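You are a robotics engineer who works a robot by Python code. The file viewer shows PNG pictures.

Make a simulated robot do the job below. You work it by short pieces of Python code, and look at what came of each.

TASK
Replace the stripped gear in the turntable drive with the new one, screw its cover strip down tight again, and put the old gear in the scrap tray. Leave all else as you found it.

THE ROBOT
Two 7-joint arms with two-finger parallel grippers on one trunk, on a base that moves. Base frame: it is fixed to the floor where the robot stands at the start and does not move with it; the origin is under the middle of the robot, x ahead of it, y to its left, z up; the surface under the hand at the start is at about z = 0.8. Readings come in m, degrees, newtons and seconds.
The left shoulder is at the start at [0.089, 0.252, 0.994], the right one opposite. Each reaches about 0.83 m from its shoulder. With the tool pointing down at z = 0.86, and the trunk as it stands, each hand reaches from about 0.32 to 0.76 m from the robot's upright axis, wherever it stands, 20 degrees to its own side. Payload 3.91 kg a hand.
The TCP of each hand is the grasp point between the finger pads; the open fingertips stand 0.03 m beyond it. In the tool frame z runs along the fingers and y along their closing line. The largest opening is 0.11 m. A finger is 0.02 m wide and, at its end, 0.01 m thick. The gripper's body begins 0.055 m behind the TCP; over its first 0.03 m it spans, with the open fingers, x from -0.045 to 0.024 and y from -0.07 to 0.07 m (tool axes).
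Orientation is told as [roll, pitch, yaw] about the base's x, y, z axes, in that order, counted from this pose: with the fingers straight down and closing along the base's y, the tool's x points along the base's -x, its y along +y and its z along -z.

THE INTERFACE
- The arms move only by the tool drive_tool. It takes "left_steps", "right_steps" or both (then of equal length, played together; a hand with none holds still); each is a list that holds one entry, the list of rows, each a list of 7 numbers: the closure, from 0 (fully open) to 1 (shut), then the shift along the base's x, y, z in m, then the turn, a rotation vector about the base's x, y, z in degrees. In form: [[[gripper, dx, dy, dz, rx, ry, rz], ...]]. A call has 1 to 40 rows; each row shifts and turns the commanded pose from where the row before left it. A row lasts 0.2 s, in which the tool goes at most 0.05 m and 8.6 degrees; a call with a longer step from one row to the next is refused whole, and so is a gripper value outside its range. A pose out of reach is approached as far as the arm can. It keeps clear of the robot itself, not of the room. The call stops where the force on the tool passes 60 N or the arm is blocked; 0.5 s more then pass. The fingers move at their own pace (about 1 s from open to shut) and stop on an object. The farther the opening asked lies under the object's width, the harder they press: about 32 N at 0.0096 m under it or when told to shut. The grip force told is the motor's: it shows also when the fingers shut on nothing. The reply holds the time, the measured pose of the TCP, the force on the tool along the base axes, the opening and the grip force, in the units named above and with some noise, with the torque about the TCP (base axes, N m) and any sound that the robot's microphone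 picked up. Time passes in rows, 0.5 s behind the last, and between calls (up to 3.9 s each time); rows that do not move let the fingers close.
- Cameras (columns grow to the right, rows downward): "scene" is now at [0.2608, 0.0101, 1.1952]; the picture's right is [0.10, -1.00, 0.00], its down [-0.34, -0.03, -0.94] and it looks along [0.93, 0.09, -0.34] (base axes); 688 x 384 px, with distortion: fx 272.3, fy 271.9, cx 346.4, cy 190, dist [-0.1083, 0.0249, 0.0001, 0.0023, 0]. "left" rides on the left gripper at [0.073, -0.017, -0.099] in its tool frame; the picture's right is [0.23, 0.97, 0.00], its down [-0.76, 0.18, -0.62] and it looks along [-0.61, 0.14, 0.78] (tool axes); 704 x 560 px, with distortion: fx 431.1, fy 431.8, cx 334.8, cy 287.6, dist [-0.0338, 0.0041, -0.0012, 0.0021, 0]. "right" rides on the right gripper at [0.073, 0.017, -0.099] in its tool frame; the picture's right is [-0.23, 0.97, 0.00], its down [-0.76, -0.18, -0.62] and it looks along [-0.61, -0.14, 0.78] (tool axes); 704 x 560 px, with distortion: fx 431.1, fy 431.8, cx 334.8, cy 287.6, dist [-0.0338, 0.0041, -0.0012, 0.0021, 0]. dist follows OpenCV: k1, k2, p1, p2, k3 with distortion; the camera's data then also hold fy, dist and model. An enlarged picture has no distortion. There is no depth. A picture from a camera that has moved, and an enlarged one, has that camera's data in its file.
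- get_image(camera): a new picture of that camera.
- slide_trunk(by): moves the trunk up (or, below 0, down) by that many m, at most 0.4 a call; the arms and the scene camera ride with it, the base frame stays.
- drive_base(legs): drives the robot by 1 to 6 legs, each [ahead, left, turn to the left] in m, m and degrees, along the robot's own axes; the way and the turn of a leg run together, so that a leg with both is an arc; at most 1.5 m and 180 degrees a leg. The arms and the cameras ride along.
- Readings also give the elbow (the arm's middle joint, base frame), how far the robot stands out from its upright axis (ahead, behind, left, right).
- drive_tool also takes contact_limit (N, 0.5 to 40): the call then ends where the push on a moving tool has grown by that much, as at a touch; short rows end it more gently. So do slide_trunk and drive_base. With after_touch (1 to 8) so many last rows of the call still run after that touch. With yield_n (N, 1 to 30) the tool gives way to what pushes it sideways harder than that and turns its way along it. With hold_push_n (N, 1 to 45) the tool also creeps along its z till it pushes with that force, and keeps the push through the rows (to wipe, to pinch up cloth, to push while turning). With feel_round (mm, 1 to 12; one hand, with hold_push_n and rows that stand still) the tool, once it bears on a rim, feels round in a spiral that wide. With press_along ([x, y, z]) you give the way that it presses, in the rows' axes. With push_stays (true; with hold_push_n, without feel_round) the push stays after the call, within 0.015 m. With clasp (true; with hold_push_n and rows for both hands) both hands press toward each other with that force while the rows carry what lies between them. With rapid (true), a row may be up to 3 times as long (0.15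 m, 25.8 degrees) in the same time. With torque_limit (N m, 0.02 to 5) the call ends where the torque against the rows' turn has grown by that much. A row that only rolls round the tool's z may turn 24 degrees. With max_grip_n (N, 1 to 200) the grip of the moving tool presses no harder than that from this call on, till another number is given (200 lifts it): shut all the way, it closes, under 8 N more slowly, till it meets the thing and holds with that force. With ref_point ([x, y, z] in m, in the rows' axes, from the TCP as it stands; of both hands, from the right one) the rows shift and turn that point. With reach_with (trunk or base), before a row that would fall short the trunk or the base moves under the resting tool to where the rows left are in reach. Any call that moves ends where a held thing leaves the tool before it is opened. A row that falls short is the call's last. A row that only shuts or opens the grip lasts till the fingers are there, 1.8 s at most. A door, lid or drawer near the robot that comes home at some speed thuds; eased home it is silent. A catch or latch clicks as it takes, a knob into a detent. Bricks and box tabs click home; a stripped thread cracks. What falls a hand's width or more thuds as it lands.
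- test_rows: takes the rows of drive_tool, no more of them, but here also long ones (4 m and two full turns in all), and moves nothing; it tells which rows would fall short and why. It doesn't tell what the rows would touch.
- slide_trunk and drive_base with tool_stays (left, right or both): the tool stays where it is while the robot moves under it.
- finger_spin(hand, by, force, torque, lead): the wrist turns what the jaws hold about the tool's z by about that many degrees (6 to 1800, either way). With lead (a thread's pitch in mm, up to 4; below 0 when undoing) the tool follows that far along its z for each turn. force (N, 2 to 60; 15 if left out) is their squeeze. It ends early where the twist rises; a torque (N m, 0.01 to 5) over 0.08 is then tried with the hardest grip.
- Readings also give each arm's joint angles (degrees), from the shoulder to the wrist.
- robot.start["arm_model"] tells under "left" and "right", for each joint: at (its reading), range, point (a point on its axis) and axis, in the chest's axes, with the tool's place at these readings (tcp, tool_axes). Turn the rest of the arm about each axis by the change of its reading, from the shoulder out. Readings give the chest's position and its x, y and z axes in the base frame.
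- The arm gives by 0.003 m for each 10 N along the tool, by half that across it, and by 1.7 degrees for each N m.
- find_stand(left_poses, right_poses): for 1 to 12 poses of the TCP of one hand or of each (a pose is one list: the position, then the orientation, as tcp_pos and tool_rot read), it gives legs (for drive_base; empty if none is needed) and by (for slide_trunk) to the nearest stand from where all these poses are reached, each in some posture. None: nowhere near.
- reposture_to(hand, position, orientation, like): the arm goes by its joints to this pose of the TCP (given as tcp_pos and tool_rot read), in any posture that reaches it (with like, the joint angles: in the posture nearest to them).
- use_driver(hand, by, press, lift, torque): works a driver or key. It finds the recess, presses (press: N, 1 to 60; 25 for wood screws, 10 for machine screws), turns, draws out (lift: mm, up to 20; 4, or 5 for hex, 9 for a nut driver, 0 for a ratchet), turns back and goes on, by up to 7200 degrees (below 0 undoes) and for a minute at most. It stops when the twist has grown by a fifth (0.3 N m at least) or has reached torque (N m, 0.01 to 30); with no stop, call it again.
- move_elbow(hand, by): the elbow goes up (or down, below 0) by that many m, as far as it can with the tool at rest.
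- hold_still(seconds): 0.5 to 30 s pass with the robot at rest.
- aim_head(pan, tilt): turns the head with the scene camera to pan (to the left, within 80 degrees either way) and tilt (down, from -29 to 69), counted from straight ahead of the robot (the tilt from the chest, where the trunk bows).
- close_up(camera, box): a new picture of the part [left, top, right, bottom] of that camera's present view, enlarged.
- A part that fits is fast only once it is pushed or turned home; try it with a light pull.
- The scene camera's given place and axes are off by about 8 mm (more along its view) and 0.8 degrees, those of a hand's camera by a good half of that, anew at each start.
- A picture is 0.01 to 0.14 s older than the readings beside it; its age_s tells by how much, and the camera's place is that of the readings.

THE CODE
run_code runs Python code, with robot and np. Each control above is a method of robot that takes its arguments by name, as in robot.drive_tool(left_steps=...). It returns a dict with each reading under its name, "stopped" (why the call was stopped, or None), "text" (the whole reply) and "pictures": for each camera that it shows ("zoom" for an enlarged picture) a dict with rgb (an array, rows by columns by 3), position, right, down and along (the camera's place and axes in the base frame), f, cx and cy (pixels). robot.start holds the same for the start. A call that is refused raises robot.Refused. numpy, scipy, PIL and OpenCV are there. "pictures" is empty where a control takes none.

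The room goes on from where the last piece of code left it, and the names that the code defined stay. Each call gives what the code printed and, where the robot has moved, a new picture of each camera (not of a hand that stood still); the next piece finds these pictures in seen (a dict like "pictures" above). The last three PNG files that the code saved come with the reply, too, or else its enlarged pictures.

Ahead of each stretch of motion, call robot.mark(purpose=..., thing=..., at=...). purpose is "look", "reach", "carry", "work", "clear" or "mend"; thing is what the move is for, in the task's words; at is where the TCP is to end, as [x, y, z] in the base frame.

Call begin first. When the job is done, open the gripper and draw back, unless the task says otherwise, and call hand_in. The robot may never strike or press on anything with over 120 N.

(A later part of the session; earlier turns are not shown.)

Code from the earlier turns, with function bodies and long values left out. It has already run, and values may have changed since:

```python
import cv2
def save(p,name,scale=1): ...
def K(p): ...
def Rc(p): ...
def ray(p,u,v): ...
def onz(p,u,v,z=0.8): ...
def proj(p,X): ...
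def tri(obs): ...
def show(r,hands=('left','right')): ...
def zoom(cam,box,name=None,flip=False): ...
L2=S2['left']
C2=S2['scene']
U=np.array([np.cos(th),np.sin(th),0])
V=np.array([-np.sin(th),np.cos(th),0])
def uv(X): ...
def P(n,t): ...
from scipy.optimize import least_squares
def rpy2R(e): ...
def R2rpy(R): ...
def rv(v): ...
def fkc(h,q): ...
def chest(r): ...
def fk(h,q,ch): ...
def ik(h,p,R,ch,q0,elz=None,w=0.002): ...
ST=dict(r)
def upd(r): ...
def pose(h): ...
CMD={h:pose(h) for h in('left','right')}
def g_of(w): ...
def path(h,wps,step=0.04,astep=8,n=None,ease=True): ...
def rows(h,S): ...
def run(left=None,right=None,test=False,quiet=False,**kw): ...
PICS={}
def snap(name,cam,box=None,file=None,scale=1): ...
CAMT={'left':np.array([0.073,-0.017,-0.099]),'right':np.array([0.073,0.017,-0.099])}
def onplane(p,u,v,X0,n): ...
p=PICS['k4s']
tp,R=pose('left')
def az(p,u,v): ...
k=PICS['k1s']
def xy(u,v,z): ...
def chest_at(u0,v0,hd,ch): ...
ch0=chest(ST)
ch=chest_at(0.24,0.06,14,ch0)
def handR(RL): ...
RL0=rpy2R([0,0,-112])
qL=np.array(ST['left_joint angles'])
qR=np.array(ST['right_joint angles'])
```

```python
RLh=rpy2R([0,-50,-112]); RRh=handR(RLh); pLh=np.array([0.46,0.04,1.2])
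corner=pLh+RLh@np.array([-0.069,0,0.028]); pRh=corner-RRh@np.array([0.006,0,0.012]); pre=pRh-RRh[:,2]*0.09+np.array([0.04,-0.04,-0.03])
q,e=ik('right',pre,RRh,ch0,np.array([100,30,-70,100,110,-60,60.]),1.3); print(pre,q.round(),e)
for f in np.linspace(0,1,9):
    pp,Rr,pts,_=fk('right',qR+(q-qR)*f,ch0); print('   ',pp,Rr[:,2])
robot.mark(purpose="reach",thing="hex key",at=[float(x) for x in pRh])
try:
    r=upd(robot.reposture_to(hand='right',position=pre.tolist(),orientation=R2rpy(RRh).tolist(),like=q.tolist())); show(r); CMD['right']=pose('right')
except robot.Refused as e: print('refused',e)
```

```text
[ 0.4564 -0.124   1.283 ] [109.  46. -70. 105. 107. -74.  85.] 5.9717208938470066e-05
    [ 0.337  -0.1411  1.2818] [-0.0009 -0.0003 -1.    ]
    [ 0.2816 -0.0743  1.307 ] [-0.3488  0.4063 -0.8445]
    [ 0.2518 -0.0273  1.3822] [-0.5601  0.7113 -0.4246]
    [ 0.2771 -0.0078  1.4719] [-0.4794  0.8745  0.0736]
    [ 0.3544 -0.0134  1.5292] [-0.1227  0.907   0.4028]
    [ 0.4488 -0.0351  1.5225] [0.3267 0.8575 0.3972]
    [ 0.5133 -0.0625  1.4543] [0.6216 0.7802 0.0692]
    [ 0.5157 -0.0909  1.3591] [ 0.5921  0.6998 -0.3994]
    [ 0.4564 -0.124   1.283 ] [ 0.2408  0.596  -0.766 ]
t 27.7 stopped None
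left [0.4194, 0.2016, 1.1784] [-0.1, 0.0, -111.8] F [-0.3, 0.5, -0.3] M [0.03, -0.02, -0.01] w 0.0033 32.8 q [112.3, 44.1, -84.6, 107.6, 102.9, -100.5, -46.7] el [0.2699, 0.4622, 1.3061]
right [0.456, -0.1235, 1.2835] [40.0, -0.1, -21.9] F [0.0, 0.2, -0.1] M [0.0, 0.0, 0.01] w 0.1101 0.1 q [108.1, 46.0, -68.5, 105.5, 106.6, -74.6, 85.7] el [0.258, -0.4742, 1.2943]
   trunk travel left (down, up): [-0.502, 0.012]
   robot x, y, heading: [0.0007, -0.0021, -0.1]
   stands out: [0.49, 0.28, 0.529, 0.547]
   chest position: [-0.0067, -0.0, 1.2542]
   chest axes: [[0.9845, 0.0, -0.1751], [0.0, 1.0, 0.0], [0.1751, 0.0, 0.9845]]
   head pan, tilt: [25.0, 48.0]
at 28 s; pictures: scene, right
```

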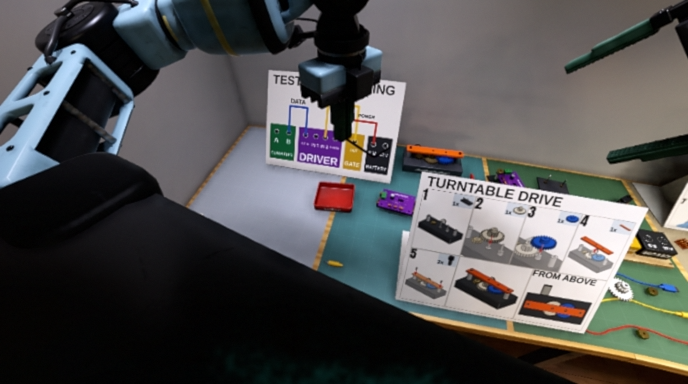

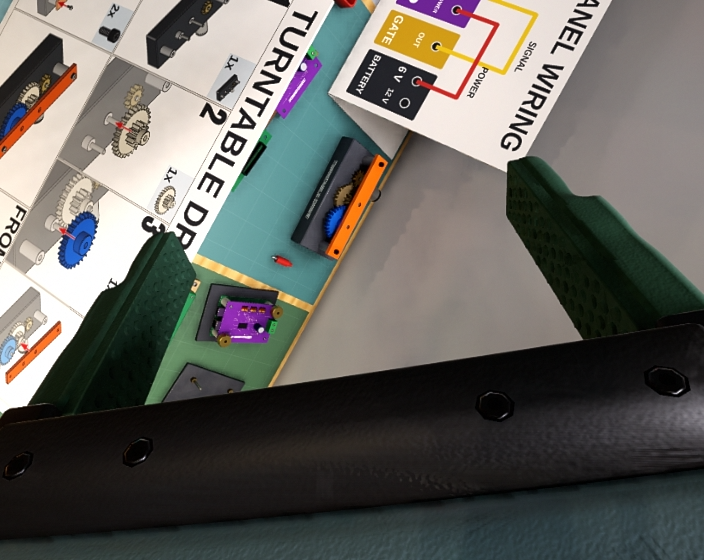

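```python
snap('r5','right'); snap('r5z','right',[275,125,415,270],'c.png')
upd(robot.aim_head(pan=0,tilt=40))
robot.mark(purpose="reach",thing="hex key",at=[float(x) for x in pRh])
SL=path('left',[(pLh,RLh,1.0)],n=8); SR=path('right',[(pRh-RRh[:,2]*0.04,RRh,g_of(0.03))],n=8)
run(left=SL,right=SR,test=True)
r=run(left=SL,right=SR)
snap('h1s','scene',[270,100,430,200],'a.png'); snap('h1r','right',[230,80,480,330],'b.png'); snap('h1l','left');snap('h1rf','right');snap('h1sf','scene')
```

```text
every row is in reach
left err mm [-0.2  0.4 -1.3] deg [-0.1374  0.1939 -0.1534]
right err mm [ 1.5078 -0.7511 -0.2933] deg [-0.0551  0.1302 -0.0999]
t 31.1 stopped None
left [0.4598, 0.0404, 1.1987] [-0.2, -50.2, -112.0] F [-0.5, 0.1, 0.2] M [0.0, -0.01, 0.01] w 0.0033 32.2 q [95.9, 30.3, -71.0, 85.0, 126.9, -78.4, -56.9] el [0.314, 0.3955, 1.2379]
right [0.4299, -0.055, 1.2744] [39.9, 0.1, -22.1] F [0.0, 0.7, -0.3] M [-0.02, 0.03, 0.02] w 0.0307 0.1 q [109.1, 38.6, -70.3, 110.6, 100.7, -71.1, 98.3] el [0.285, -0.4358, 1.3032]
   left joints allow a turn about the tool's z of: [120.0, -250.0]
   right joints allow a turn about the tool's z of: [70.0, -270.0]
   trunk travel left (down, up): [-0.502, 0.012]
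   robot x, y, heading: [0.0007, -0.0021, -0.1]
   stands out: [0.577, 0.28, 0.473, 0.509]
   chest position: [-0.0063, 0.0003, 1.254]
   chest axes: [[0.9844, 0.0, -0.1761], [0.0, 1.0, -0.0001], [0.1761, 0.0001, 0.9844]]
   head pan, tilt: [-0.1, 39.9]
at 31 s; pictures: scene, right, left, c.png, a.png, b.png
```

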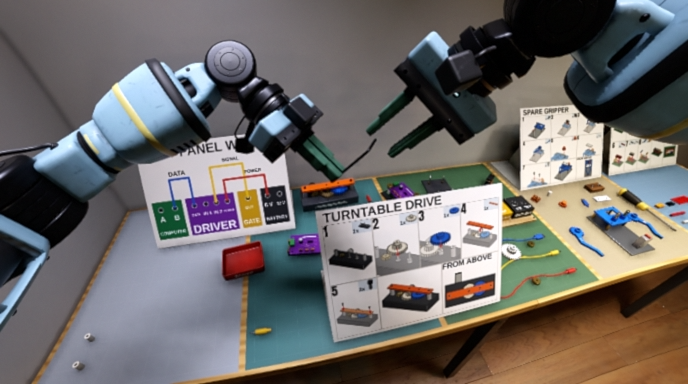

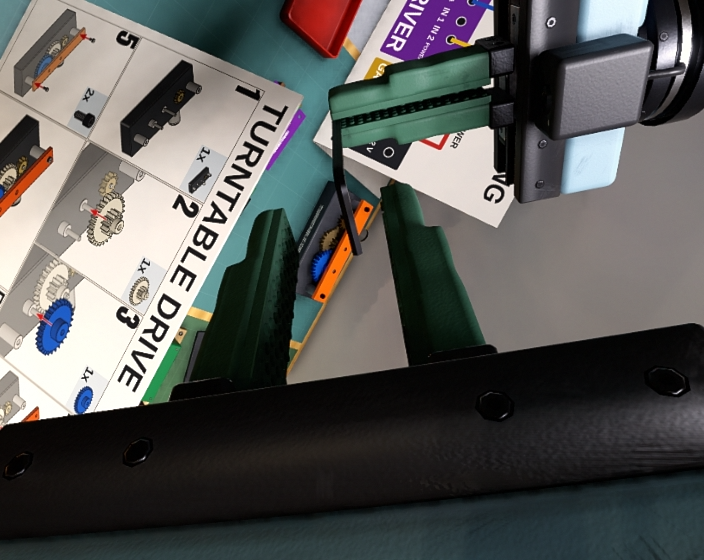

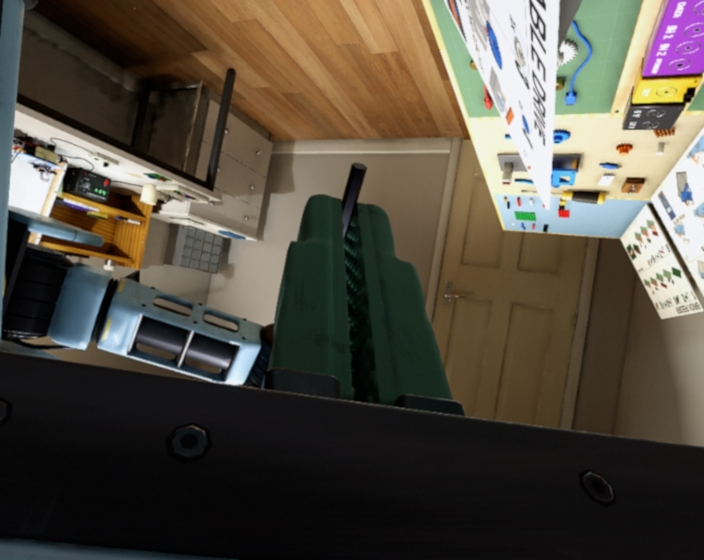

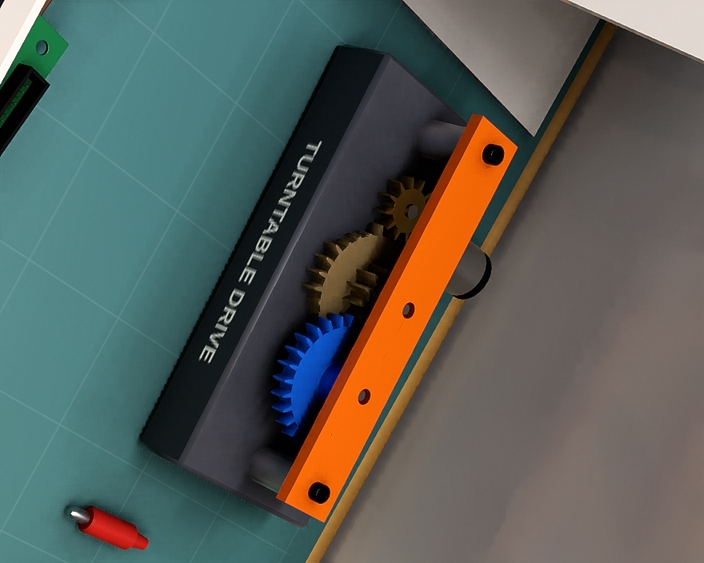

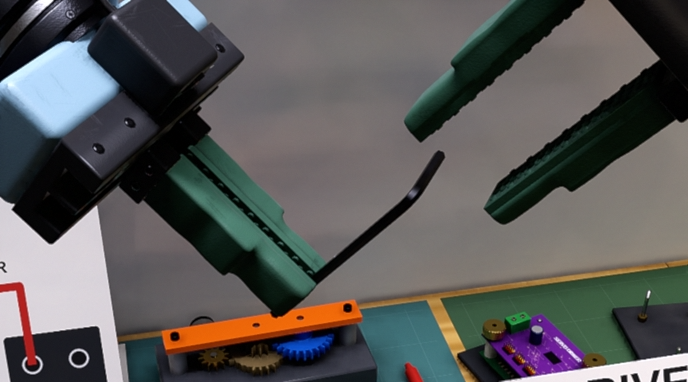

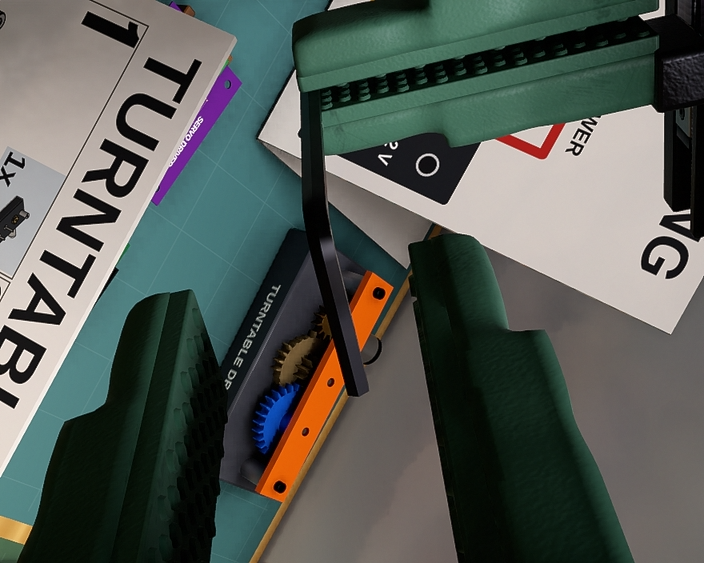

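```python
RCT={'left':np.array([[0.2274,0.9738,0],[-0.7622,0.178,-0.6225],[-0.6062,0.1416,0.7826]]),'right':np.array([[-0.2274,0.9738,0],[-0.7622,-0.178,-0.6225],[-0.6062,-0.1416,0.7826]])}
def toolof(p):
    R=Rc(p).T@RCT[p['cam']]; u_,s_,v_=np.linalg.svd(R); R=u_@v_; return p['position']-R@CAMT[p['cam']],R
for n,p in PICS.items():
    if p['cam']!='scene' and 'st' in p:
        t,R=toolof(p); st=p['st']; h=p['cam']; f=fk(h,st[h+'_joint angles'],chest(st))
        print(n,t,'cam-read',((t-st[h+'_tcp_pos'])*1000).round(1),'fk-read',((f[0]-st[h+'_tcp_pos'])*1000).round(1),(R2rpy(R)-st[h+'_tool_rot']).round(2))
print(CMD['left'][0],CMD['right'][0])
import time
```

```text
k1 [0.4429 0.396  0.8764] cam-read [-2.9 -1.2  0.8] fk-read [-1.5 -1.4 -0. ] [-0.03 -0.12  0.03]
k1z [0.4429 0.396  0.8764] cam-read [-2.9 -1.2  0.8] fk-read [-1.5 -1.4 -0. ] [-0.03 -0.12  0.03]
k2z [0.446  0.3942 0.8311] cam-read [ 0.1 -0.   0.2] fk-read [-0.4  0.  -0.8] [ 0.12 -0.06 -0.13]
k3z [0.4444 0.3943 0.8796] cam-read [-1.2 -0.1 -0.6] fk-read [ 0.2 -1.1 -0.8] [ 0.09  0.03 -0.15]
k4 [0.4196 0.2013 1.1794] cam-read [-0.1  1.  -0.3] fk-read [-0.4  1.3 -1. ] [ 0.2  -0.12  0.06]
k4z [0.4196 0.2013 1.1794] cam-read [-0.1  1.  -0.3] fk-read [-0.4  1.3 -1. ] [ 0.2  -0.12  0.06]
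k4r [ 0.3362 -0.1417  1.2835] cam-read [-0.7  0.1 -0.1] fk-read [ 0.1  0.7 -1.8] [ 0.   -0.09  0.03]
r5 [ 0.4553 -0.1236  1.2829] cam-read [-0.7 -0.1 -0.6] fk-read [-0.6 -0.7  0.9] [-0.07  0.03 -0.06]
r5z [ 0.4553 -0.1236  1.2829] cam-read [-0.7 -0.1 -0.6] fk-read [-0.6 -0.7  0.9] [-0.07  0.03 -0.06]
h1r [ 0.4282 -0.0546  1.2727] cam-read [-1.7  0.4 -1.7] fk-read [-2.2  0.3  0.5] [ 0.14 -0.12 -0.04]
h1l [0.4601 0.0409 1.2003] cam-read [0.3 0.5 1.6] fk-read [0.4 0.8 2. ] [ 0.04 -0.13  0.02]
h1rf [ 0.4282 -0.0546  1.2727] cam-read [-1.7  0.4 -1.7] fk-read [-2.2  0.3  0.5] [ 0.14 -0.12 -0.04]
[0.46 0.04 1.2 ] [ 0.4284 -0.0542  1.2747]
at 31 s; pictures: none, as the robot has not moved
```

```python
sift=cv2.SIFT_create(nfeatures=3000,contrastThreshold=0.03,enable_precise_upscale=True) if int(cv2.__version__.split('.')[1])>=8 or int(cv2.__version__.split('.')[0])>4 else cv2.SIFT_create(nfeatures=3000)
print(cv2.__version__)
FE={}
def norm(p,pts):
    pts=np.array(pts,float).reshape(-1,1,2); d=p.get('dist',None)
    if d is None: n=(pts[:,0]-[p['cx'],p['cy']])/[p['f'],p.get('fy',p['f'])]
    else:
        n0=(pts[:,0]-[p['cx'],p['cy']])/[p['f'],p['fy']]; n=n0.copy()
        for _ in range(60):
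            r2=(n**2).sum(1); k=1+d[0]*r2+d[1]*r2*r2; x,y=n.T
            n=(n0-np.c_[2*d[2]*x*y+d[3]*(r2+2*x*x),d[2]*(r2+2*y*y)+2*d[3]*x*y])/k[:,None]
    w=np.c_[n,np.ones(len(n))]; return w/np.linalg.norm(w,axis=1)[:,None]
def feats(n):
    if n not in FE:
        p=PICS[n]; g=cv2.cvtColor(p['rgb'],cv2.COLOR_RGB2GRAY); k,d=sift.detectAndCompute(g,None)
        FE[n]=(norm(p,[x.pt for x in k]),d,np.array([x.size for x in k])) if len(k)>5 else None
    return FE[n]
def station(p): return (p['cam'],)+tuple(np.round(p['position'],4))+tuple(np.round(p['along'],3))
MT={}
def match(a,b):
    if (a,b) in MT: return MT[(a,b)]
    MT[(a,b)]=None; pa,pb=PICS[a],PICS[b]
    if station(pa)==station(pb) or feats(a) is None or feats(b) is None: return None
    wa,da,sa=feats(a); wb,db,sb=feats(b)
    m=cv2.BFMatcher().knnMatch(da,db,k=2); m=[x[0] for x in m if len(x)==2 and x[0].distance<0.72*x[1].distance]
    if len(m)<8: return None
    ia=np.array([x.queryIdx for x in m]); ib=np.array([x.trainIdx for x in m])
    A=wa[ia]@Rc(pa); B=wb[ib]@Rc(pb); oa,ob=pa['position'],pb['position']
    best=np.full(len(A),9.)
    for z in np.arange(0.78,1.09,0.01):
        s=(z-oa[2])/A[:,2]; X=oa+A*s[:,None]; D=X-ob; D/=np.linalg.norm(D,axis=1)[:,None]
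        best=np.minimum(best,np.where(s>0,np.linalg.norm(D-B,axis=1),9))
    ok=(best<0.05)&(sa[ia]<12)&(sb[ib]<12)
    if pa['cam']==pb['cam']!='scene': ok&=np.linalg.norm(wa[ia]-wb[ib],axis=1)>0.01
    if ok.sum()<8: return None
    MT[(a,b)]=(wa[ia][ok],wb[ib][ok]); return MT[(a,b)]
def BA(names,maxn=40):
    prs=[(a,b,match(a,b)) for i,a in enumerate(names) for b in names[i+1:]]; prs=[(a,b,m[0][::max(1,len(m[0])//maxn)],m[1][::max(1,len(m[0])//maxn)]) for a,b,m in prs if m is not None]
    sts=sorted({station(PICS[n]) for a,b,_,_ in prs for n in(a,b)}); si={s:i for i,s in enumerate(sts)}; ci={'scene':0,'left':1,'right':2}
    sig=np.r_[[.008,.008,.012,.8,.8,.8],[.004,.004,.006,.45,.45,.45]*2,[.0008]*3*0,np.tile([.0008]*3+[.08]*3,len(sts))]
    def cam(x,p):
        m=x[6*ci[p['cam']]:][:6]; e=x[18+6*si[station(p)]:][:6] if station(p) in si else np.zeros(6); R=Rc(p).T
        return p['position']+R@m[:3]+e[:3], cv2.Rodrigues(np.radians(e[3:]))[0]@R@cv2.Rodrigues(np.radians(m[3:]))[0]
    def f(y):
        x=y*sig; C={n:cam(x,PICS[n]) for n in names}; out=[]
        for a,b,wa,wb in prs:
            (oa,Ra),(ob,Rb)=C[a],C[b]; A=wa@Ra.T; B=wb@Rb.T; t=ob-oa
            s=0.5*np.hypot(1/PICS[a]['f'],1/PICS[b]['f'])
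            na=np.cross(t,A); nb=np.cross(t,B); e=(na*B).sum(1)/np.sqrt(((na**2).sum(1)+(nb**2).sum(1))/2)/s
            out.append(np.sign(e)*np.sqrt(np.log1p(e*e)+1e-12))
        return np.concatenate(out+[y])
    return prs,sig,f,cam
names=list(PICS); t0=time.time(); prs,sig,f,camf=BA(names); print(len(prs),sum(len(p[2]) for p in prs),len(sig),time.time()-t0)
s=least_squares(f,np.zeros(len(sig)),max_nfev=40); x=s.x*sig; print(x[:18].reshape(3,6),np.median(np.abs(s.fun)),time.time()-t0)
print((np.sqrt(np.diag(np.linalg.inv(s.jac.T@s.jac)))*sig)[:18].reshape(3,6)); print(s.x[18:].reshape(-1,6).round(1))
```

```text
4.12.0
173 6505 114 7.237035751342773
[[-0.0049  0.0042 -0.0047  0.0028 -0.509  -0.4801]
 [-0.0029 -0.0032  0.0094 -0.0156  0.5893  0.3267]
 [ 0.      0.0011  0.0013 -0.1993  0.2321 -0.2324]] 0.2897940196194793 29.956183671951294
[[0.0006 0.0009 0.0009 0.057  0.0643 0.0805]
 [0.001  0.0012 0.0012 0.111  0.1437 0.1067]
 [0.0007 0.0007 0.0011 0.0631 0.0644 0.0887]]
[[-0.3  0.1 -0.1  0.1  0.1 -0.3]
 [-0.3  0.5 -1.3  0.8  1.2  0.2]
 [ 0.4 -0.3  1.1 -0.4 -1.2  0.1]
 [ 2.2  0.9  1.   0.  -0.1  0.1]
 [ 0.4 -1.  -1.  -0.3 -0.2 -0.4]
 [-1.5  0.3 -0.7  0.5  0.5 -0. ]
 [-1.3  0.   0.2 -0.4 -0.5  0.2]
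 [ 0.1 -0.2  0.1  0.   0.  -0. ]
 [-0.1 -0.2  0.7  0.4 -0.6 -0.8]
 [-0.7 -1.   1.1  0.1  0.5  0.3]
 [-0.1 -0.4 -0.1  0.1  0.1  0.2]
 [-0.1 -0.4 -0.2  0.4  0.4 -0.3]
 [ 0.2  0.9 -0.1 -0.2  0.  -0.2]
 [-0.2 -0.4 -0.9  0.  -0.5  0.1]
 [ 0.5  0.5  0.1 -0.9  0.  -0.1]
 [ 0.7  0.5 -0.1 -0.7 -0.2  0.1]]
at 31 s; pictures: none, as the robot has not moved
```

```python
BAx=x.copy(); BAcam=camf
def cal(n):
    p=PICS[n] if isinstance(n,str) else n; o,R=BAcam(BAx,p); return dict(p,position=o,right=R[:,0],down=R[:,1],along=R[:,2])
def T(*o): return tri([(cal(n),u,v) for n,u,v in o])
tp,R=CMD['right']
for nm,t in[('short end',T(('h1s',441,154),('h1r',358,393))),('bend',T(('h1s',413,198),('h1r',320,238))),('upper fingertip',T(('h1s',420,141),('h1r',410,243))),('lower fingertip',T(('h1s',486,209),('h1r',192,291)))]:
    print(nm,R.T@(t[0]-tp),t[1])
P('Lscrew',T(('Z2a',154,144),('r5z',496,155),('h1r',381,293),('h1s',175,335)))
P('Rscrew',T(('Z2a',429,117),('Z2c',180,415),('r5z',322,493),('h1r',280,488),('h1s',347,305)))
P('hole mid',T(('Z2a',282,137),('Z2c',395,333),('r5z',408,310),('h1r',331,382)))
P('hole blue',T(('Z2a',352,130),('Z2c',290,370),('r5z',364,397),('h1r',305,431)))
P('base FR bottom',T(('Z2a',465,258),('Z2c',69,237),('r5z',139,438)))
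P('base FL bottom',T(('Z2a',138,294),('r5z',337,45)))
P('W top R',T(('C2',311,99),('L2',149,373),('S1',294,134),('h1r',671,334)))
P('W bot R',T(('C2',319,198),('L2',184,145),('S1',298,275),('h1r',258,139)))
print('W foot back R',uv(onz(cal('r5z'),534,137,0.802)),'table far',uv(onz(cal('r5z'),617,25,0.8)),uv(onz(cal('r5z'),322,560,0.8)))
P('TT top L',T(('C2',341,181),('S1',323,206),('h1r',237,37)))
P('TT top R',T(('C2',534,167),('R2',211,363),('S1',657,191)))
print('edge',uv(onz(cal('k4'),152,0)),uv(onz(cal('k4'),288,245)),uv(onz(cal('h1sf'),680,266)),uv(onz(cal('h1sf'),245,375)))
print('gear',uv(onz(cal('C2'),536,240,0.805)),uv(onz(cal('h1sf'),511,251,0.805)))
```

```text
short end [-0.0278  0.0014  0.0497] [0.0005, 0.0005]
bend [0.0026 0.0006 0.0523] [0.0008, 0.0008]
upper fingertip [0.0101 0.0154 0.0285] [0.0004, 0.0004]
lower fingertip [ 0.0095 -0.0176  0.0288] [0.001, 0.001]
Lscrew [0.795  0.1478 0.8756] uv [ 0.8082 -0.025   0.8756] [0.0002, 0.0004, 0.0007, 0.001]
Rscrew [ 0.836  -0.0021  0.8765] uv [ 0.8164 -0.1802  0.8765] [0.0005, 0.0003, 0.0002, 0.0007, 0.0007]
hole mid [0.8152 0.0791 0.8707] uv [ 0.8134 -0.0964  0.8707] [0.0001, 0.0004, 0.0001, 0.0004]
hole blue [0.826  0.0406 0.8708] uv [ 0.8157 -0.1363  0.8708] [0.0002, 0.0001, 0.0002, 0.0004]
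base FR bottom [ 0.7953 -0.0286  0.8098] uv [ 0.771  -0.1973  0.8098] [0.0007, 0.0002, 0.0007]
base FL bottom [0.7545 0.1538 0.7986] uv [ 0.77   -0.0105  0.7986] [0.0002, 0.0002]
W top R [0.8277 0.2033 1.0657] uv [0.852  0.0223 1.0657] [0.0004, 0.0004, 0.0007, 0.0004]
W bot R [0.6828 0.1697 0.8033] uv [0.7033 0.0204 0.8033] [0.0008, 0.0007, 0.0019, 0.0012]
W foot back R [0.896  0.0237 0.802 ] table far [0.9096 0.0937 0.8   ] [ 0.9145 -0.2013  0.8   ]
TT top L [0.4912 0.0697 1.0658] uv [ 0.4947 -0.0366  1.0658] [0.001, 0.0013, 0.0005]
TT top R [ 0.5843 -0.3377  1.0666] uv [ 0.499  -0.4544  1.0666] [0.0009, 0.0006, 0.0014]
edge [0.3106 0.2    0.8   ] [ 0.3154 -0.0885  0.8   ] [ 0.3121 -1.0704  0.8   ] [0.311  0.1547 0.8   ]
gear [ 0.476  -0.5884  0.805 ] [ 0.479  -0.5889  0.805 ]
at 31 s; pictures: none, as the robot has not moved
```

```python
pRh=pRh+RRh@np.array([-0.0005,0.0012,-0.001])
S=path('right',[(pRh,RRh,g_of(0.018))],n=3)+[(pRh,RRh,g_of(0.018))]+[(pRh,RRh,1.0)]*2
r=run(right=S); show(r,['left'])
snap('h2s','scene',[270,100,430,200],'a.png'); snap('h2r','right',[230,80,480,330],'b.png')
```

```text
right err mm [-0.491  -2.0594  0.2111] deg [-0.1478  0.1678 -0.0998]
t 32.7 stopped None
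right [0.4381, -0.0324, 1.2458] [39.8, 0.1, -22.1] F [0.5, 0.5, -0.2] M [-0.01, 0.0, 0.01] w 0.0034 32.0 q [106.6, 35.3, -72.6, 109.6, 96.3, -68.5, 99.4] el [0.3009, -0.4222, 1.2909]
   right joints allow a turn about the tool's z of: [70.0, -270.0]
   trunk travel left (down, up): [-0.502, 0.012]
   robot x, y, heading: [0.0007, -0.0021, -0.1]
   stands out: [0.576, 0.28, 0.473, 0.491]
   chest position: [-0.0067, 0.0001, 1.254]
   chest axes: [[0.9844, 0.0, -0.1759], [0.0, 1.0, 0.0], [0.1759, 0.0, 0.9844]]
   head pan, tilt: [-0.1, 39.9]
t 32.7 stopped None
left [0.4593, 0.0409, 1.1986] [-0.2, -50.1, -112.1] F [-0.7, -0.5, 0.0] M [-0.05, 0.01, -0.04] w 0.0033 31.7 q [95.9, 30.3, -71.0, 85.1, 126.9, -78.5, -56.9] el [0.3133, 0.3963, 1.2367]
   right joints allow a turn about the tool's z of: [70.0, -270.0]
   trunk travel left (down, up): [-0.502, 0.012]
   robot x, y, heading: [0.0007, -0.0021, -0.1]
   stands out: [0.576, 0.28, 0.473, 0.491]
   chest position: [-0.0067, 0.0001, 1.254]
   chest axes: [[0.9844, 0.0, -0.1759], [0.0, 1.0, 0.0], [0.1759, 0.0, 0.9844]]
   head pan, tilt: [-0.1, 39.9]
at 33 s; pictures: scene, right, a.png, b.png
```

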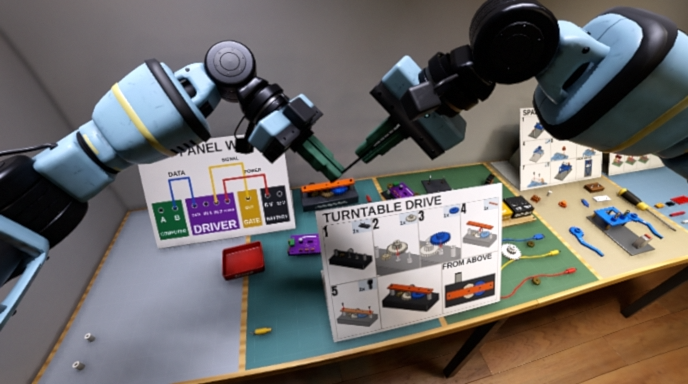

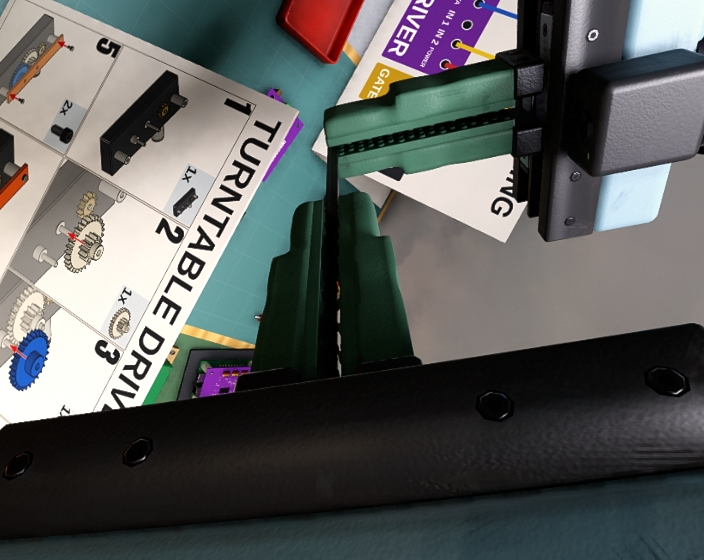

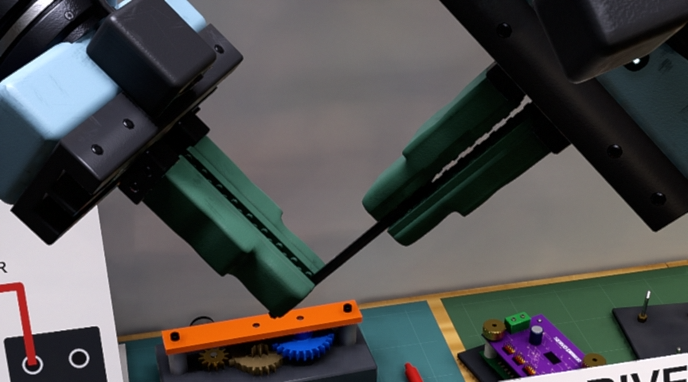

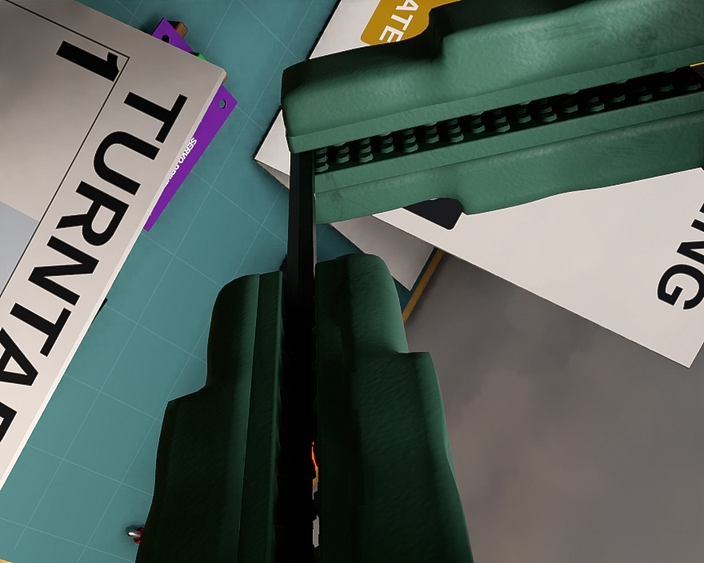

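```python
HO=dict(pL=pLh.copy(),RL=RLh.copy(),pR=pRh.copy(),RR=RRh.copy())
pb=pLh-RLh[:,2]*0.07
robot.mark(purpose="clear",thing="hex key",at=pb.tolist())
S=[(pLh,RLh,g_of(0.022))]+[(pLh-RLh[:,2]*d,RLh,g_of(0.022)) for d in(0.01,0.035,0.06,0.07)]
r=run(left=S); show(r,['right'])
snap('h3s','scene',[300,125,410,195],'a.png'); snap('h3r','right',[280,110,400,230],'b.png')
```

```text
left err mm [ 0.0124  0.7815 -0.8951] deg [-0.0686  0.0971 -0.1767]
t 34.4 stopped None
left [0.4801, 0.0905, 1.2441] [-0.1, -50.1, -112.1] F [0.3, 0.2, -0.9] M [-0.02, 0.01, 0.01] w 0.0223 0.2 q [99.3, 32.3, -67.5, 78.2, 129.8, -87.8, -59.4] el [0.3115, 0.4055, 1.2569]
   left joints allow a turn about the tool's z of: [120.0, -250.0]
   trunk travel left (down, up): [-0.502, 0.012]
   robot x, y, heading: [0.0007, -0.0021, -0.1]
   stands out: [0.596, 0.28, 0.485, 0.491]
   chest position: [-0.0066, 0.0001, 1.254]
   chest axes: [[0.9844, 0.0, -0.176], [0.0, 1.0, 0.0], [0.176, 0.0, 0.9844]]
   head pan, tilt: [-0.1, 39.9]
t 34.4 stopped None
right [0.4381, -0.0322, 1.2457] [40.1, 0.1, -22.0] F [-0.3, 0.9, -0.9] M [-0.02, 0.01, -0.02] w 0.0034 31.9 q [106.6, 35.3, -72.6, 109.6, 96.3, -68.4, 99.3] el [0.3009, -0.4222, 1.2909]
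   left joints allow a turn about the tool's z of: [120.0, -250.0]
   trunk travel left (down, up): [-0.502, 0.012]
   robot x, y, heading: [0.0007, -0.0021, -0.1]
   stands out: [0.596, 0.28, 0.485, 0.491]
   chest position: [-0.0066, 0.0001, 1.254]
   chest axes: [[0.9844, 0.0, -0.176], [0.0, 1.0, 0.0], [0.176, 0.0, 0.9844]]
   head pan, tilt: [-0.1, 39.9]
at 34 s; pictures: scene, left, a.png, b.png
```

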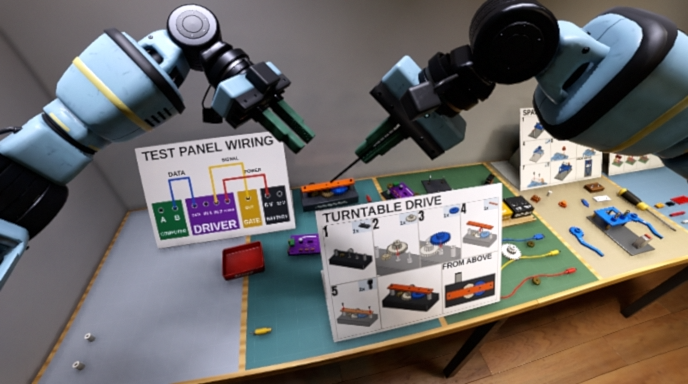

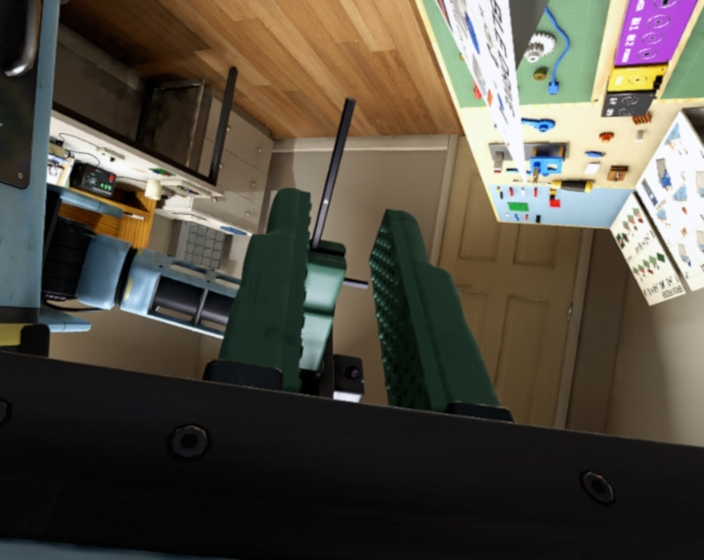

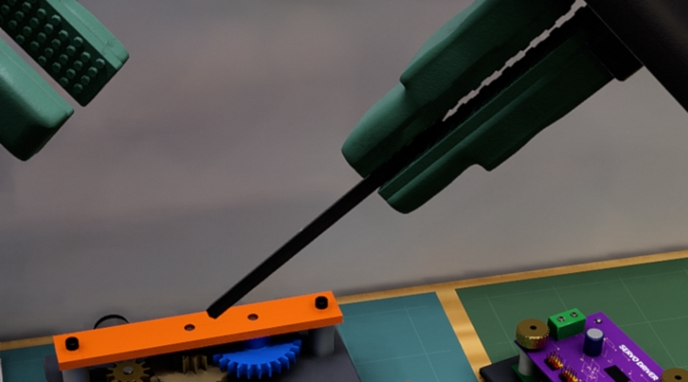

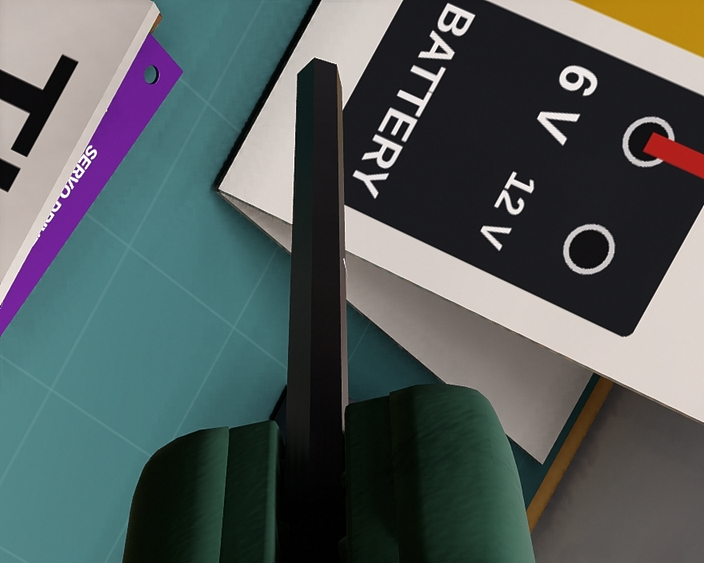

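```python
snap('h3l','left',[240,80,440,300],'a.png'); snap('h3lf','left')
p=PICS['h3r']; save(np.clip((p['rgb'][40:140,270:370]/255.)**0.5*255,0,255).astype(np.uint8),'b.png',7)
```

```text
at 34 s; pictures: a.png, b.png
```

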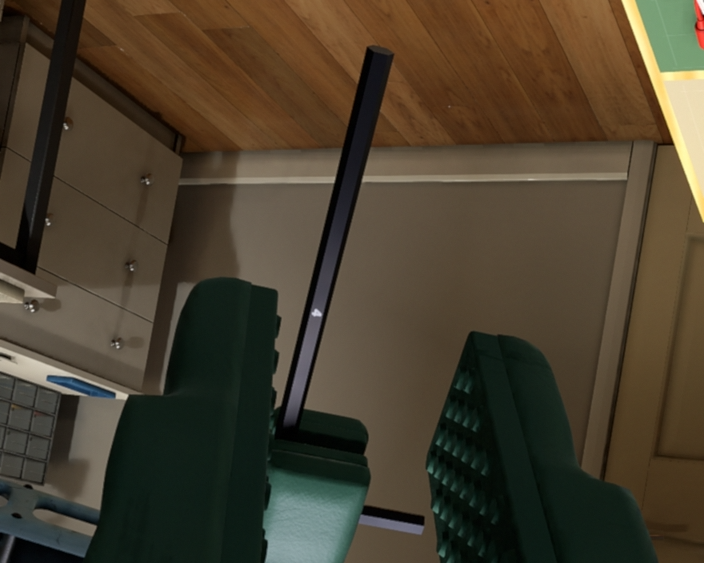

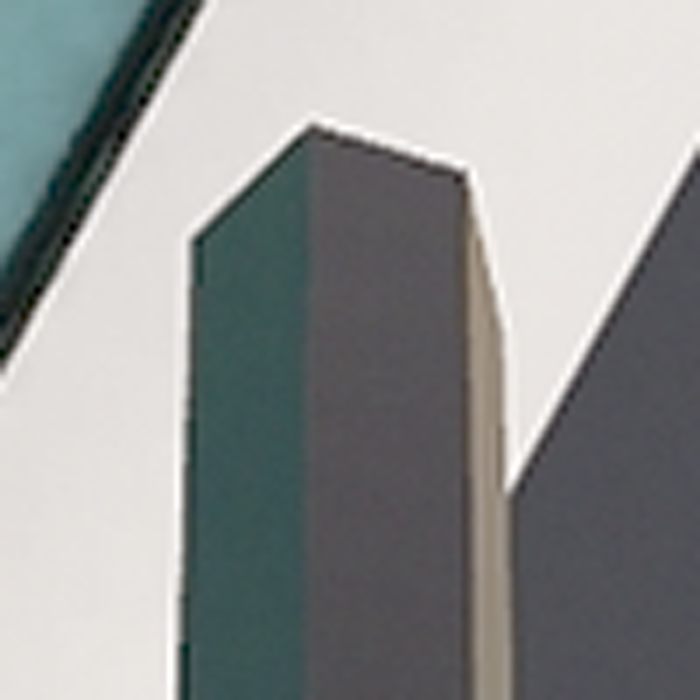

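```python
tp,R=toolof(PICS['h3r'])
t=T(('h3r',319.4,80.6),('h3l',380,50),('h3s',212,312)); print(R.T@(t[0]-tp),t[1])
t=T(('h3r',319.4,80.6),('h3l',380,50)); print(R.T@(t[0]-tp),t[1])
t=T(('h3r',319.4,80.6),('h3s',212,312)); print(R.T@(t[0]-tp),t[1])
for u,v in[(380,50),(292,420),(423,524),(362,515)]: print(R.T@(onplane(cal('h3l'),u,v,tp,R[:,1])-tp))
for u,v in[(319.4,80.6),(316.5,380)]: print(R.T@(onplane(cal('h3r'),u,v,tp+R[:,0]*0.005,R[:,0])-tp))
print(robot.find_stand(right_poses=[[0.795,0.148,0.9,0,0,100],[0.836,0,0.9,0,0,60],[0.815,0.079,0.86,0,0,60]])['text'])
print(robot.find_stand(right_poses=[[0.795,0.148,0.9,0,0,100],[0.836,0,0.9,0,0,60],[0.815,0.079,0.86,0,0,60],[0.8,0.0,1.4,0,0,60]])['text'])
# chest front seen by the left camera
for u,v in[(60,0),(50,140),(43,300)]:
    for y in(-0.05,-0.15): print(onplane(cal('h3lf'),u,v,[0,y,0],np.array([0,1,0])))
```

```text
[0.0075 0.0002 0.106 ] [0.0018, 0.0014, 0.0006]
[0.0074 0.0007 0.106 ] [0.0016, 0.0016]
[ 0.0052 -0.      0.1085] [0.0008, 0.0008]
[ 0.0089 -0.      0.1064]
[ 0.0084 -0.      0.0338]
[-0.0248  0.      0.0139]
[-0.0113 -0.      0.0134]
[0.005  0.0007 0.1086]
[0.005  0.0007 0.041 ]
legs: [[0.15, 0.15, 0.0], [0.0, 0.0, 30.0]]
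by: -0.1
legs: [[0.225, 0.15, 0.0], [0.0, 0.0, 30.0]]
by: 0.0
[ 0.1867 -0.05    1.0533]
[ 0.0612 -0.15    0.9762]
[ 0.2065 -0.05    1.1646]
[ 0.0889 -0.15    1.1315]
[ 0.2294 -0.05    1.2826]
[ 0.1208 -0.15    1.2961]
at 34 s; pictures: scene
```

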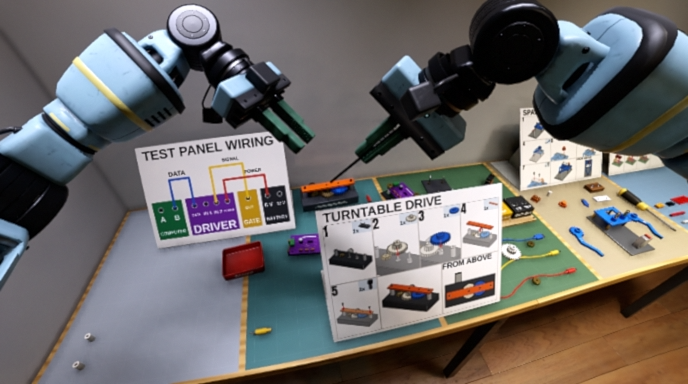

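```python
TIP=np.array([0.0058,0.0007,0.1068])
tgt=xy(0.222,0.07,0)[:2]-np.array(ST['robot x, y, heading'][:2]); a=np.radians(18)
M=np.array([[np.sin(a)/a,-(1-np.cos(a))/a],[(1-np.cos(a))/a,np.sin(a)/a]]); d=np.linalg.solve(M,tgt); print(tgt,d)
robot.mark(purpose="carry",thing="hex key",at=[0.836,-0.002,1.0])
r=upd(robot.drive_base(legs=[[float(d[0]),float(d[1]),18.0]])); show(r)
CMD={h:pose(h) for h in('left','right')}; print(uv(np.r_[ST['robot x, y, heading'][:2],0]))
upd(robot.aim_head(pan=-18,tilt=50)); snap('d0s','scene'); snap('d0l','left'); snap('d0r','right')
```

```text
[0.2013 0.1178] [0.2181 0.0852]
t 36.7 stopped None
left [0.6227, 0.3542, 1.2444] [-0.1, -50.3, -93.8] F [-0.9, -0.1, 0.1] M [0.03, 0.0, -0.01] w 0.0223 0.0 q [99.3, 32.3, -67.5, 78.2, 129.8, -87.8, -59.3] el [0.3654, 0.6017, 1.2577]
right [0.6234, 0.2246, 1.2468] [40.0, 0.0, -3.6] F [0.2, 0.3, -0.4] M [-0.03, 0.01, -0.01] w 0.0034 31.9 q [106.6, 35.3, -72.6, 109.6, 96.3, -68.5, 99.4] el [0.6155, -0.1882, 1.2925]
   trunk travel left (down, up): [-0.502, 0.012]
   robot x, y, heading: [0.1911, 0.115, 18.4]
   stands out: [0.595, 0.28, 0.485, 0.492]
   chest position: [0.1903, 0.1137, 1.252]
   chest axes: [[0.9345, 0.3098, -0.1752], [-0.3146, 0.9492, 0.0003], [0.1664, 0.0548, 0.9845]]
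   head pan, tilt: [-0.1, 39.9]
[0.2112 0.0717 0.    ]
at 38 s; pictures: scene, right, left
```

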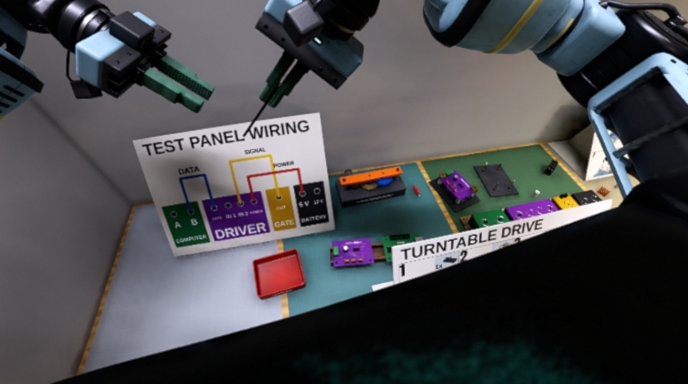

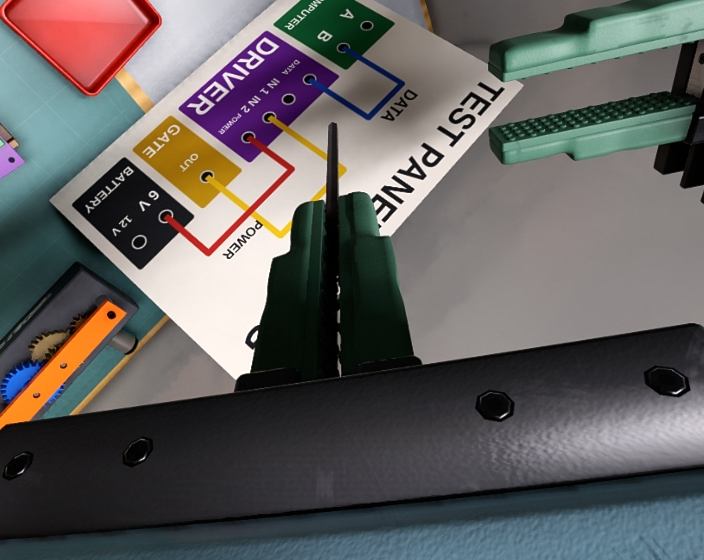

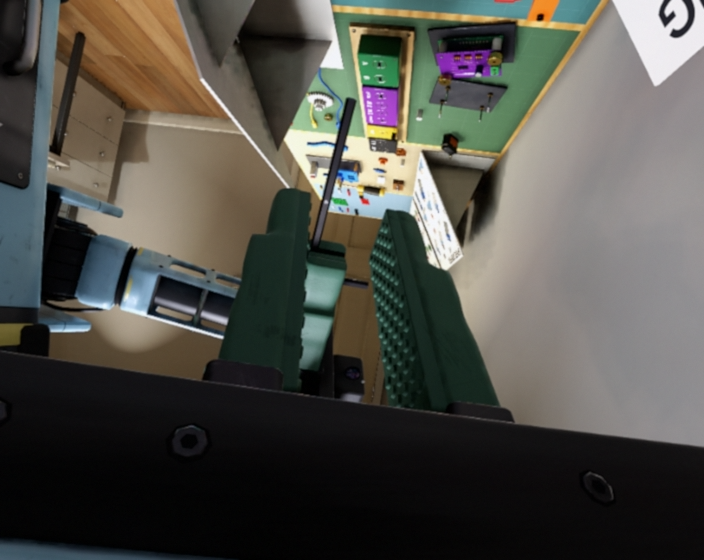

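```python
def boxsdf(Pp,c,half,Rb=np.eye(3)):
    d=np.abs((Pp-c)@Rb)-half; return np.linalg.norm(np.maximum(d,0),axis=1)+np.minimum(d.max(1),0)
def cardbox(ub,ut,v0,v1):
    b=np.array([ub,0,0.802]);t=np.array([ut,0,1.066]);s=(t-b)/np.linalg.norm(t-b);n=np.array([s[2],0,-s[0]])
    return ((b+t)/2+[0,(v0+v1)/2,0]+n*0.002,np.array([np.linalg.norm(t-b)/2,(v1-v0)/2,0.002]),np.c_[s,[0,1,0],n])
OB={'W':cardbox(0.7033,0.852,0.0215,0.442),'TT':cardbox(0.346,0.497,-0.456,-0.036),
    'tray':(np.array([0.62,0.165,0.815]),np.array([0.062,0.062,0.015])),'din':(np.array([0.64,-0.09,0.815]),np.array([0.045,0.115,0.018])),
    'panel':(np.array([0.62,-0.5,0.82]),np.array([0.06,0.23,0.03])),'stack':(np.array([0.79,-0.38,0.825]),np.array([0.06,0.055,0.03]))}
def grid(x,y,z,s=0.004):
    ax=[np.linspace(a,b,max(2,int((b-a)/s)+1)) for a,b in(x,y,z)]; G=np.stack(np.meshgrid(*ax,indexing='ij'),-1); m=np.ones(G.shape[:3],bool); m[1:-1,1:-1,1:-1]=False; return G[m]
def gpts(h,w):
    cb=grid((-.02,.02),(-.02,.02),(-.028,0.003))@RCT[h]+CAMT[h]
    cyl=np.array([[.037*np.cos(a),.037*np.sin(a),z] for a in np.arange(0,6.28,.13) for z in np.arange(-.16,-.1,.005)])
    return {'fing':np.r_[grid((-.011,.011),(-w/2-.019,w/2+.019),(-.055,0.003)),grid((-.0105,.0105),(-w/2-.013,w/2+.013),(0.003,.03))],'rail':grid((-.024,.024),(-.07,.07),(-.104,-.055)),'motor':grid((-.045,-.024),(-.02,.02),(-.105,-.065)),'cam':cb,'cyl':cyl}
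UVM=np.array([U,V,[0,0,1]])
def sdf(Pw):
    Q=Pw@UVM.T; o={k:boxsdf(Q,*b) for k,b in OB.items()}; o['wall']=0.912-Q[:,0]; o['lwall']=0.61-Q[:,1]; return o
def clear(h,S,arm=True,elz=None,top=4,w=None):
    res={}; q=np.array(ST[h+'_joint angles'],float); ch=chest(ST); G={}
    for i,(p,R,g) in enumerate(S):
        ww=round(max(0.11*(1-g),0.004) if w is None else w,3)
        if ww not in G: G[ww]=gpts(h,ww)
        parts={k:(v@R.T+p,0) for k,v in G[ww].items()}; parts['wrist']=((p-R[:,2]*0.19)[None],0.05)
        if arm:
            q,e=ik(h,p,R,ch,q,elz); pts=fk(h,q,ch)[2]; f=np.linspace(0,1,12)[:,None]
            if e>1: print('IK',i,e)
            parts['upper']=(pts[1]+(pts[3]-pts[1])*f,0.07); parts['fore']=(pts[3]+(pts[5]-pts[3])*f*0.75,0.057)
        for k,(Pw,rad) in parts.items():
            for o,d in sdf(Pw).items():
                d=d.min()-rad
                if (k,o) not in res or d<res[(k,o)][0]: res[(k,o)]=(round(float(d),4),i)
    out=sorted(res.items(),key=lambda x:x[1][0])[:top]
    return out,(q.round().tolist() if arm else None)
z=snap('d0z','scene',[315,150,425,215],'a.png'); zr=snap('d0rz','right',[0,250,160,420],'b.png')
SL_=np.array([0.795,0.1478,0.8756]); SR_=np.array([0.836,-0.0021,0.8765])
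print(proj(cal(z),[SL_,SR_]),proj(cal(zr),[SL_,[0.8152,0.0791,0.8707]]))
Rk=rpy2R([0,0,0]); SR=path('right',[(SR_+[0,0,0.07]-Rk@TIP,Rk,1),(SR_+[0,0,0.02]-Rk@TIP,Rk,1)],step=0.035)
print(len(SR),clear('right',SR,elz=1.22)); run(right=SR,test=True)
def Rfrom(zv,xv):
    z=UVM.T@np.array(zv,float); z/=np.linalg.norm(z); x=UVM.T@np.array(xv,float); x-=z*(x@z); x/=np.linalg.norm(x); return np.c_[x,np.cross(z,x),z]
RP=Rfrom([0.72,-0.12,-0.68],[0,1,0]); pc=xy(0.785,0.0215,0.948)-RP@np.array([0.0105+0.009,0,0.012])
SL=path('left',[(pc-RP[:,2]*0.06,RP,1),(pc,RP,1)],step=0.03); print(len(SL),clear('left',SL,elz=1.18)); run(left=SL,test=True)
```

```text
[[191.1488 174.7342]
 [505.6452 114.2916]] [[457.013  208.5851]
 [295.7303 373.4398]]
12 ([(('wrist', 'wall'), (0.0401, 10)), (('motor', 'wall'), (0.0419, 11)), (('rail', 'wall'), (0.0518, 11)), (('cyl', 'wall'), (0.0532, 11))], [94.0, 39.0, -89.0, 67.0, 87.0, -85.0, 47.0])
every row is in reach
13 ([(('fing', 'W'), (0.0087, 12)), (('rail', 'W'), (0.0476, 12)), (('upper', 'lwall'), (0.0651, 2)), (('fore', 'lwall'), (0.0781, 2))], [90.0, -5.0, -106.0, 73.0, 34.0, -60.0, 2.0])
left hand would fall short: row 7, 8, 9, 10, 11 (row 7: the arm would meet the other arm; short by 0.01 m and 2.0 degrees; another posture of the arm reaches the last pose; with reach_with the robot looks for a place from which the rows are in reach)
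at 38 s; pictures: scene, a.png, b.png
```

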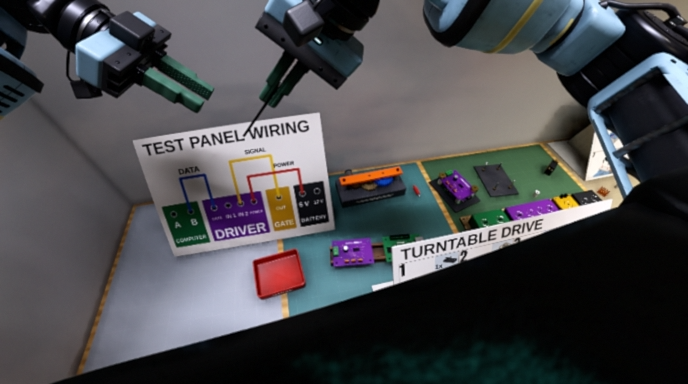

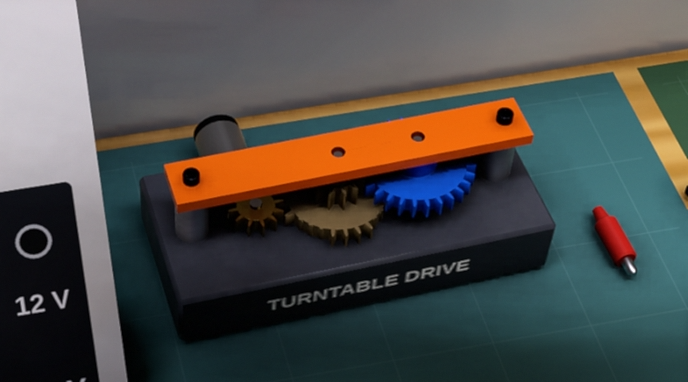

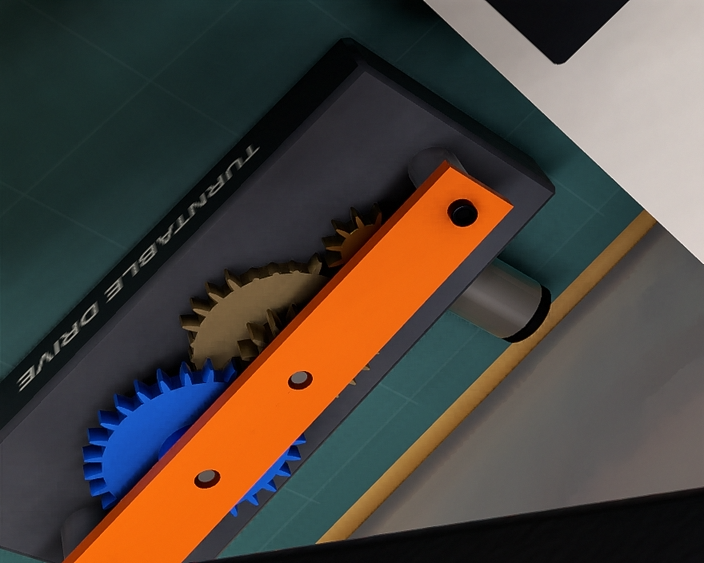

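```python
robot.mark(purpose="carry",thing="hex key",at=(SR_+[0,0,0.005]-Rk@TIP).tolist())
SR=path('right',[(SR_+[0,0,0.06]-Rk@TIP,Rk,1),(SR_+[0,0,0.02]-Rk@TIP,Rk,1)],step=0.035)
r=run(right=SR)
snap('e1','right'); u,v=proj(cal('e1'),SR_); snap('e1z','right',[u-58,v-55,u+58,v+38],'a.png'); snap('e1s','scene',[330,125,440,190],'b.png')
```

```text
right err mm [ 1.1 -0.8 -0.8] deg [-0.3003 -0.0992 -0.3003]
t 40.8 stopped None
right [0.8429, -0.0036, 1.0025] [-0.3, -0.1, -0.3] F [0.3, 0.3, -0.7] M [0.0, -0.01, -0.01] w 0.0034 31.5 q [93.8, 38.6, -89.1, 66.9, 86.6, -85.4, 47.0] el [0.6116, -0.2077, 1.2179]
   right joints allow a turn about the tool's z of: [120.0, -210.0]
   trunk travel left (down, up): [-0.502, 0.012]
   robot x, y, heading: [0.1913, 0.1151, 18.4]
   stands out: [0.624, 0.28, 0.485, 0.502]
   chest position: [0.1913, 0.1157, 1.252]
   chest axes: [[0.9345, 0.3098, -0.175], [-0.3147, 0.9492, 0.0001], [0.1662, 0.055, 0.9846]]
   head pan, tilt: [-17.9, 50.0]
at 41 s; pictures: scene, right, a.png, b.png
```

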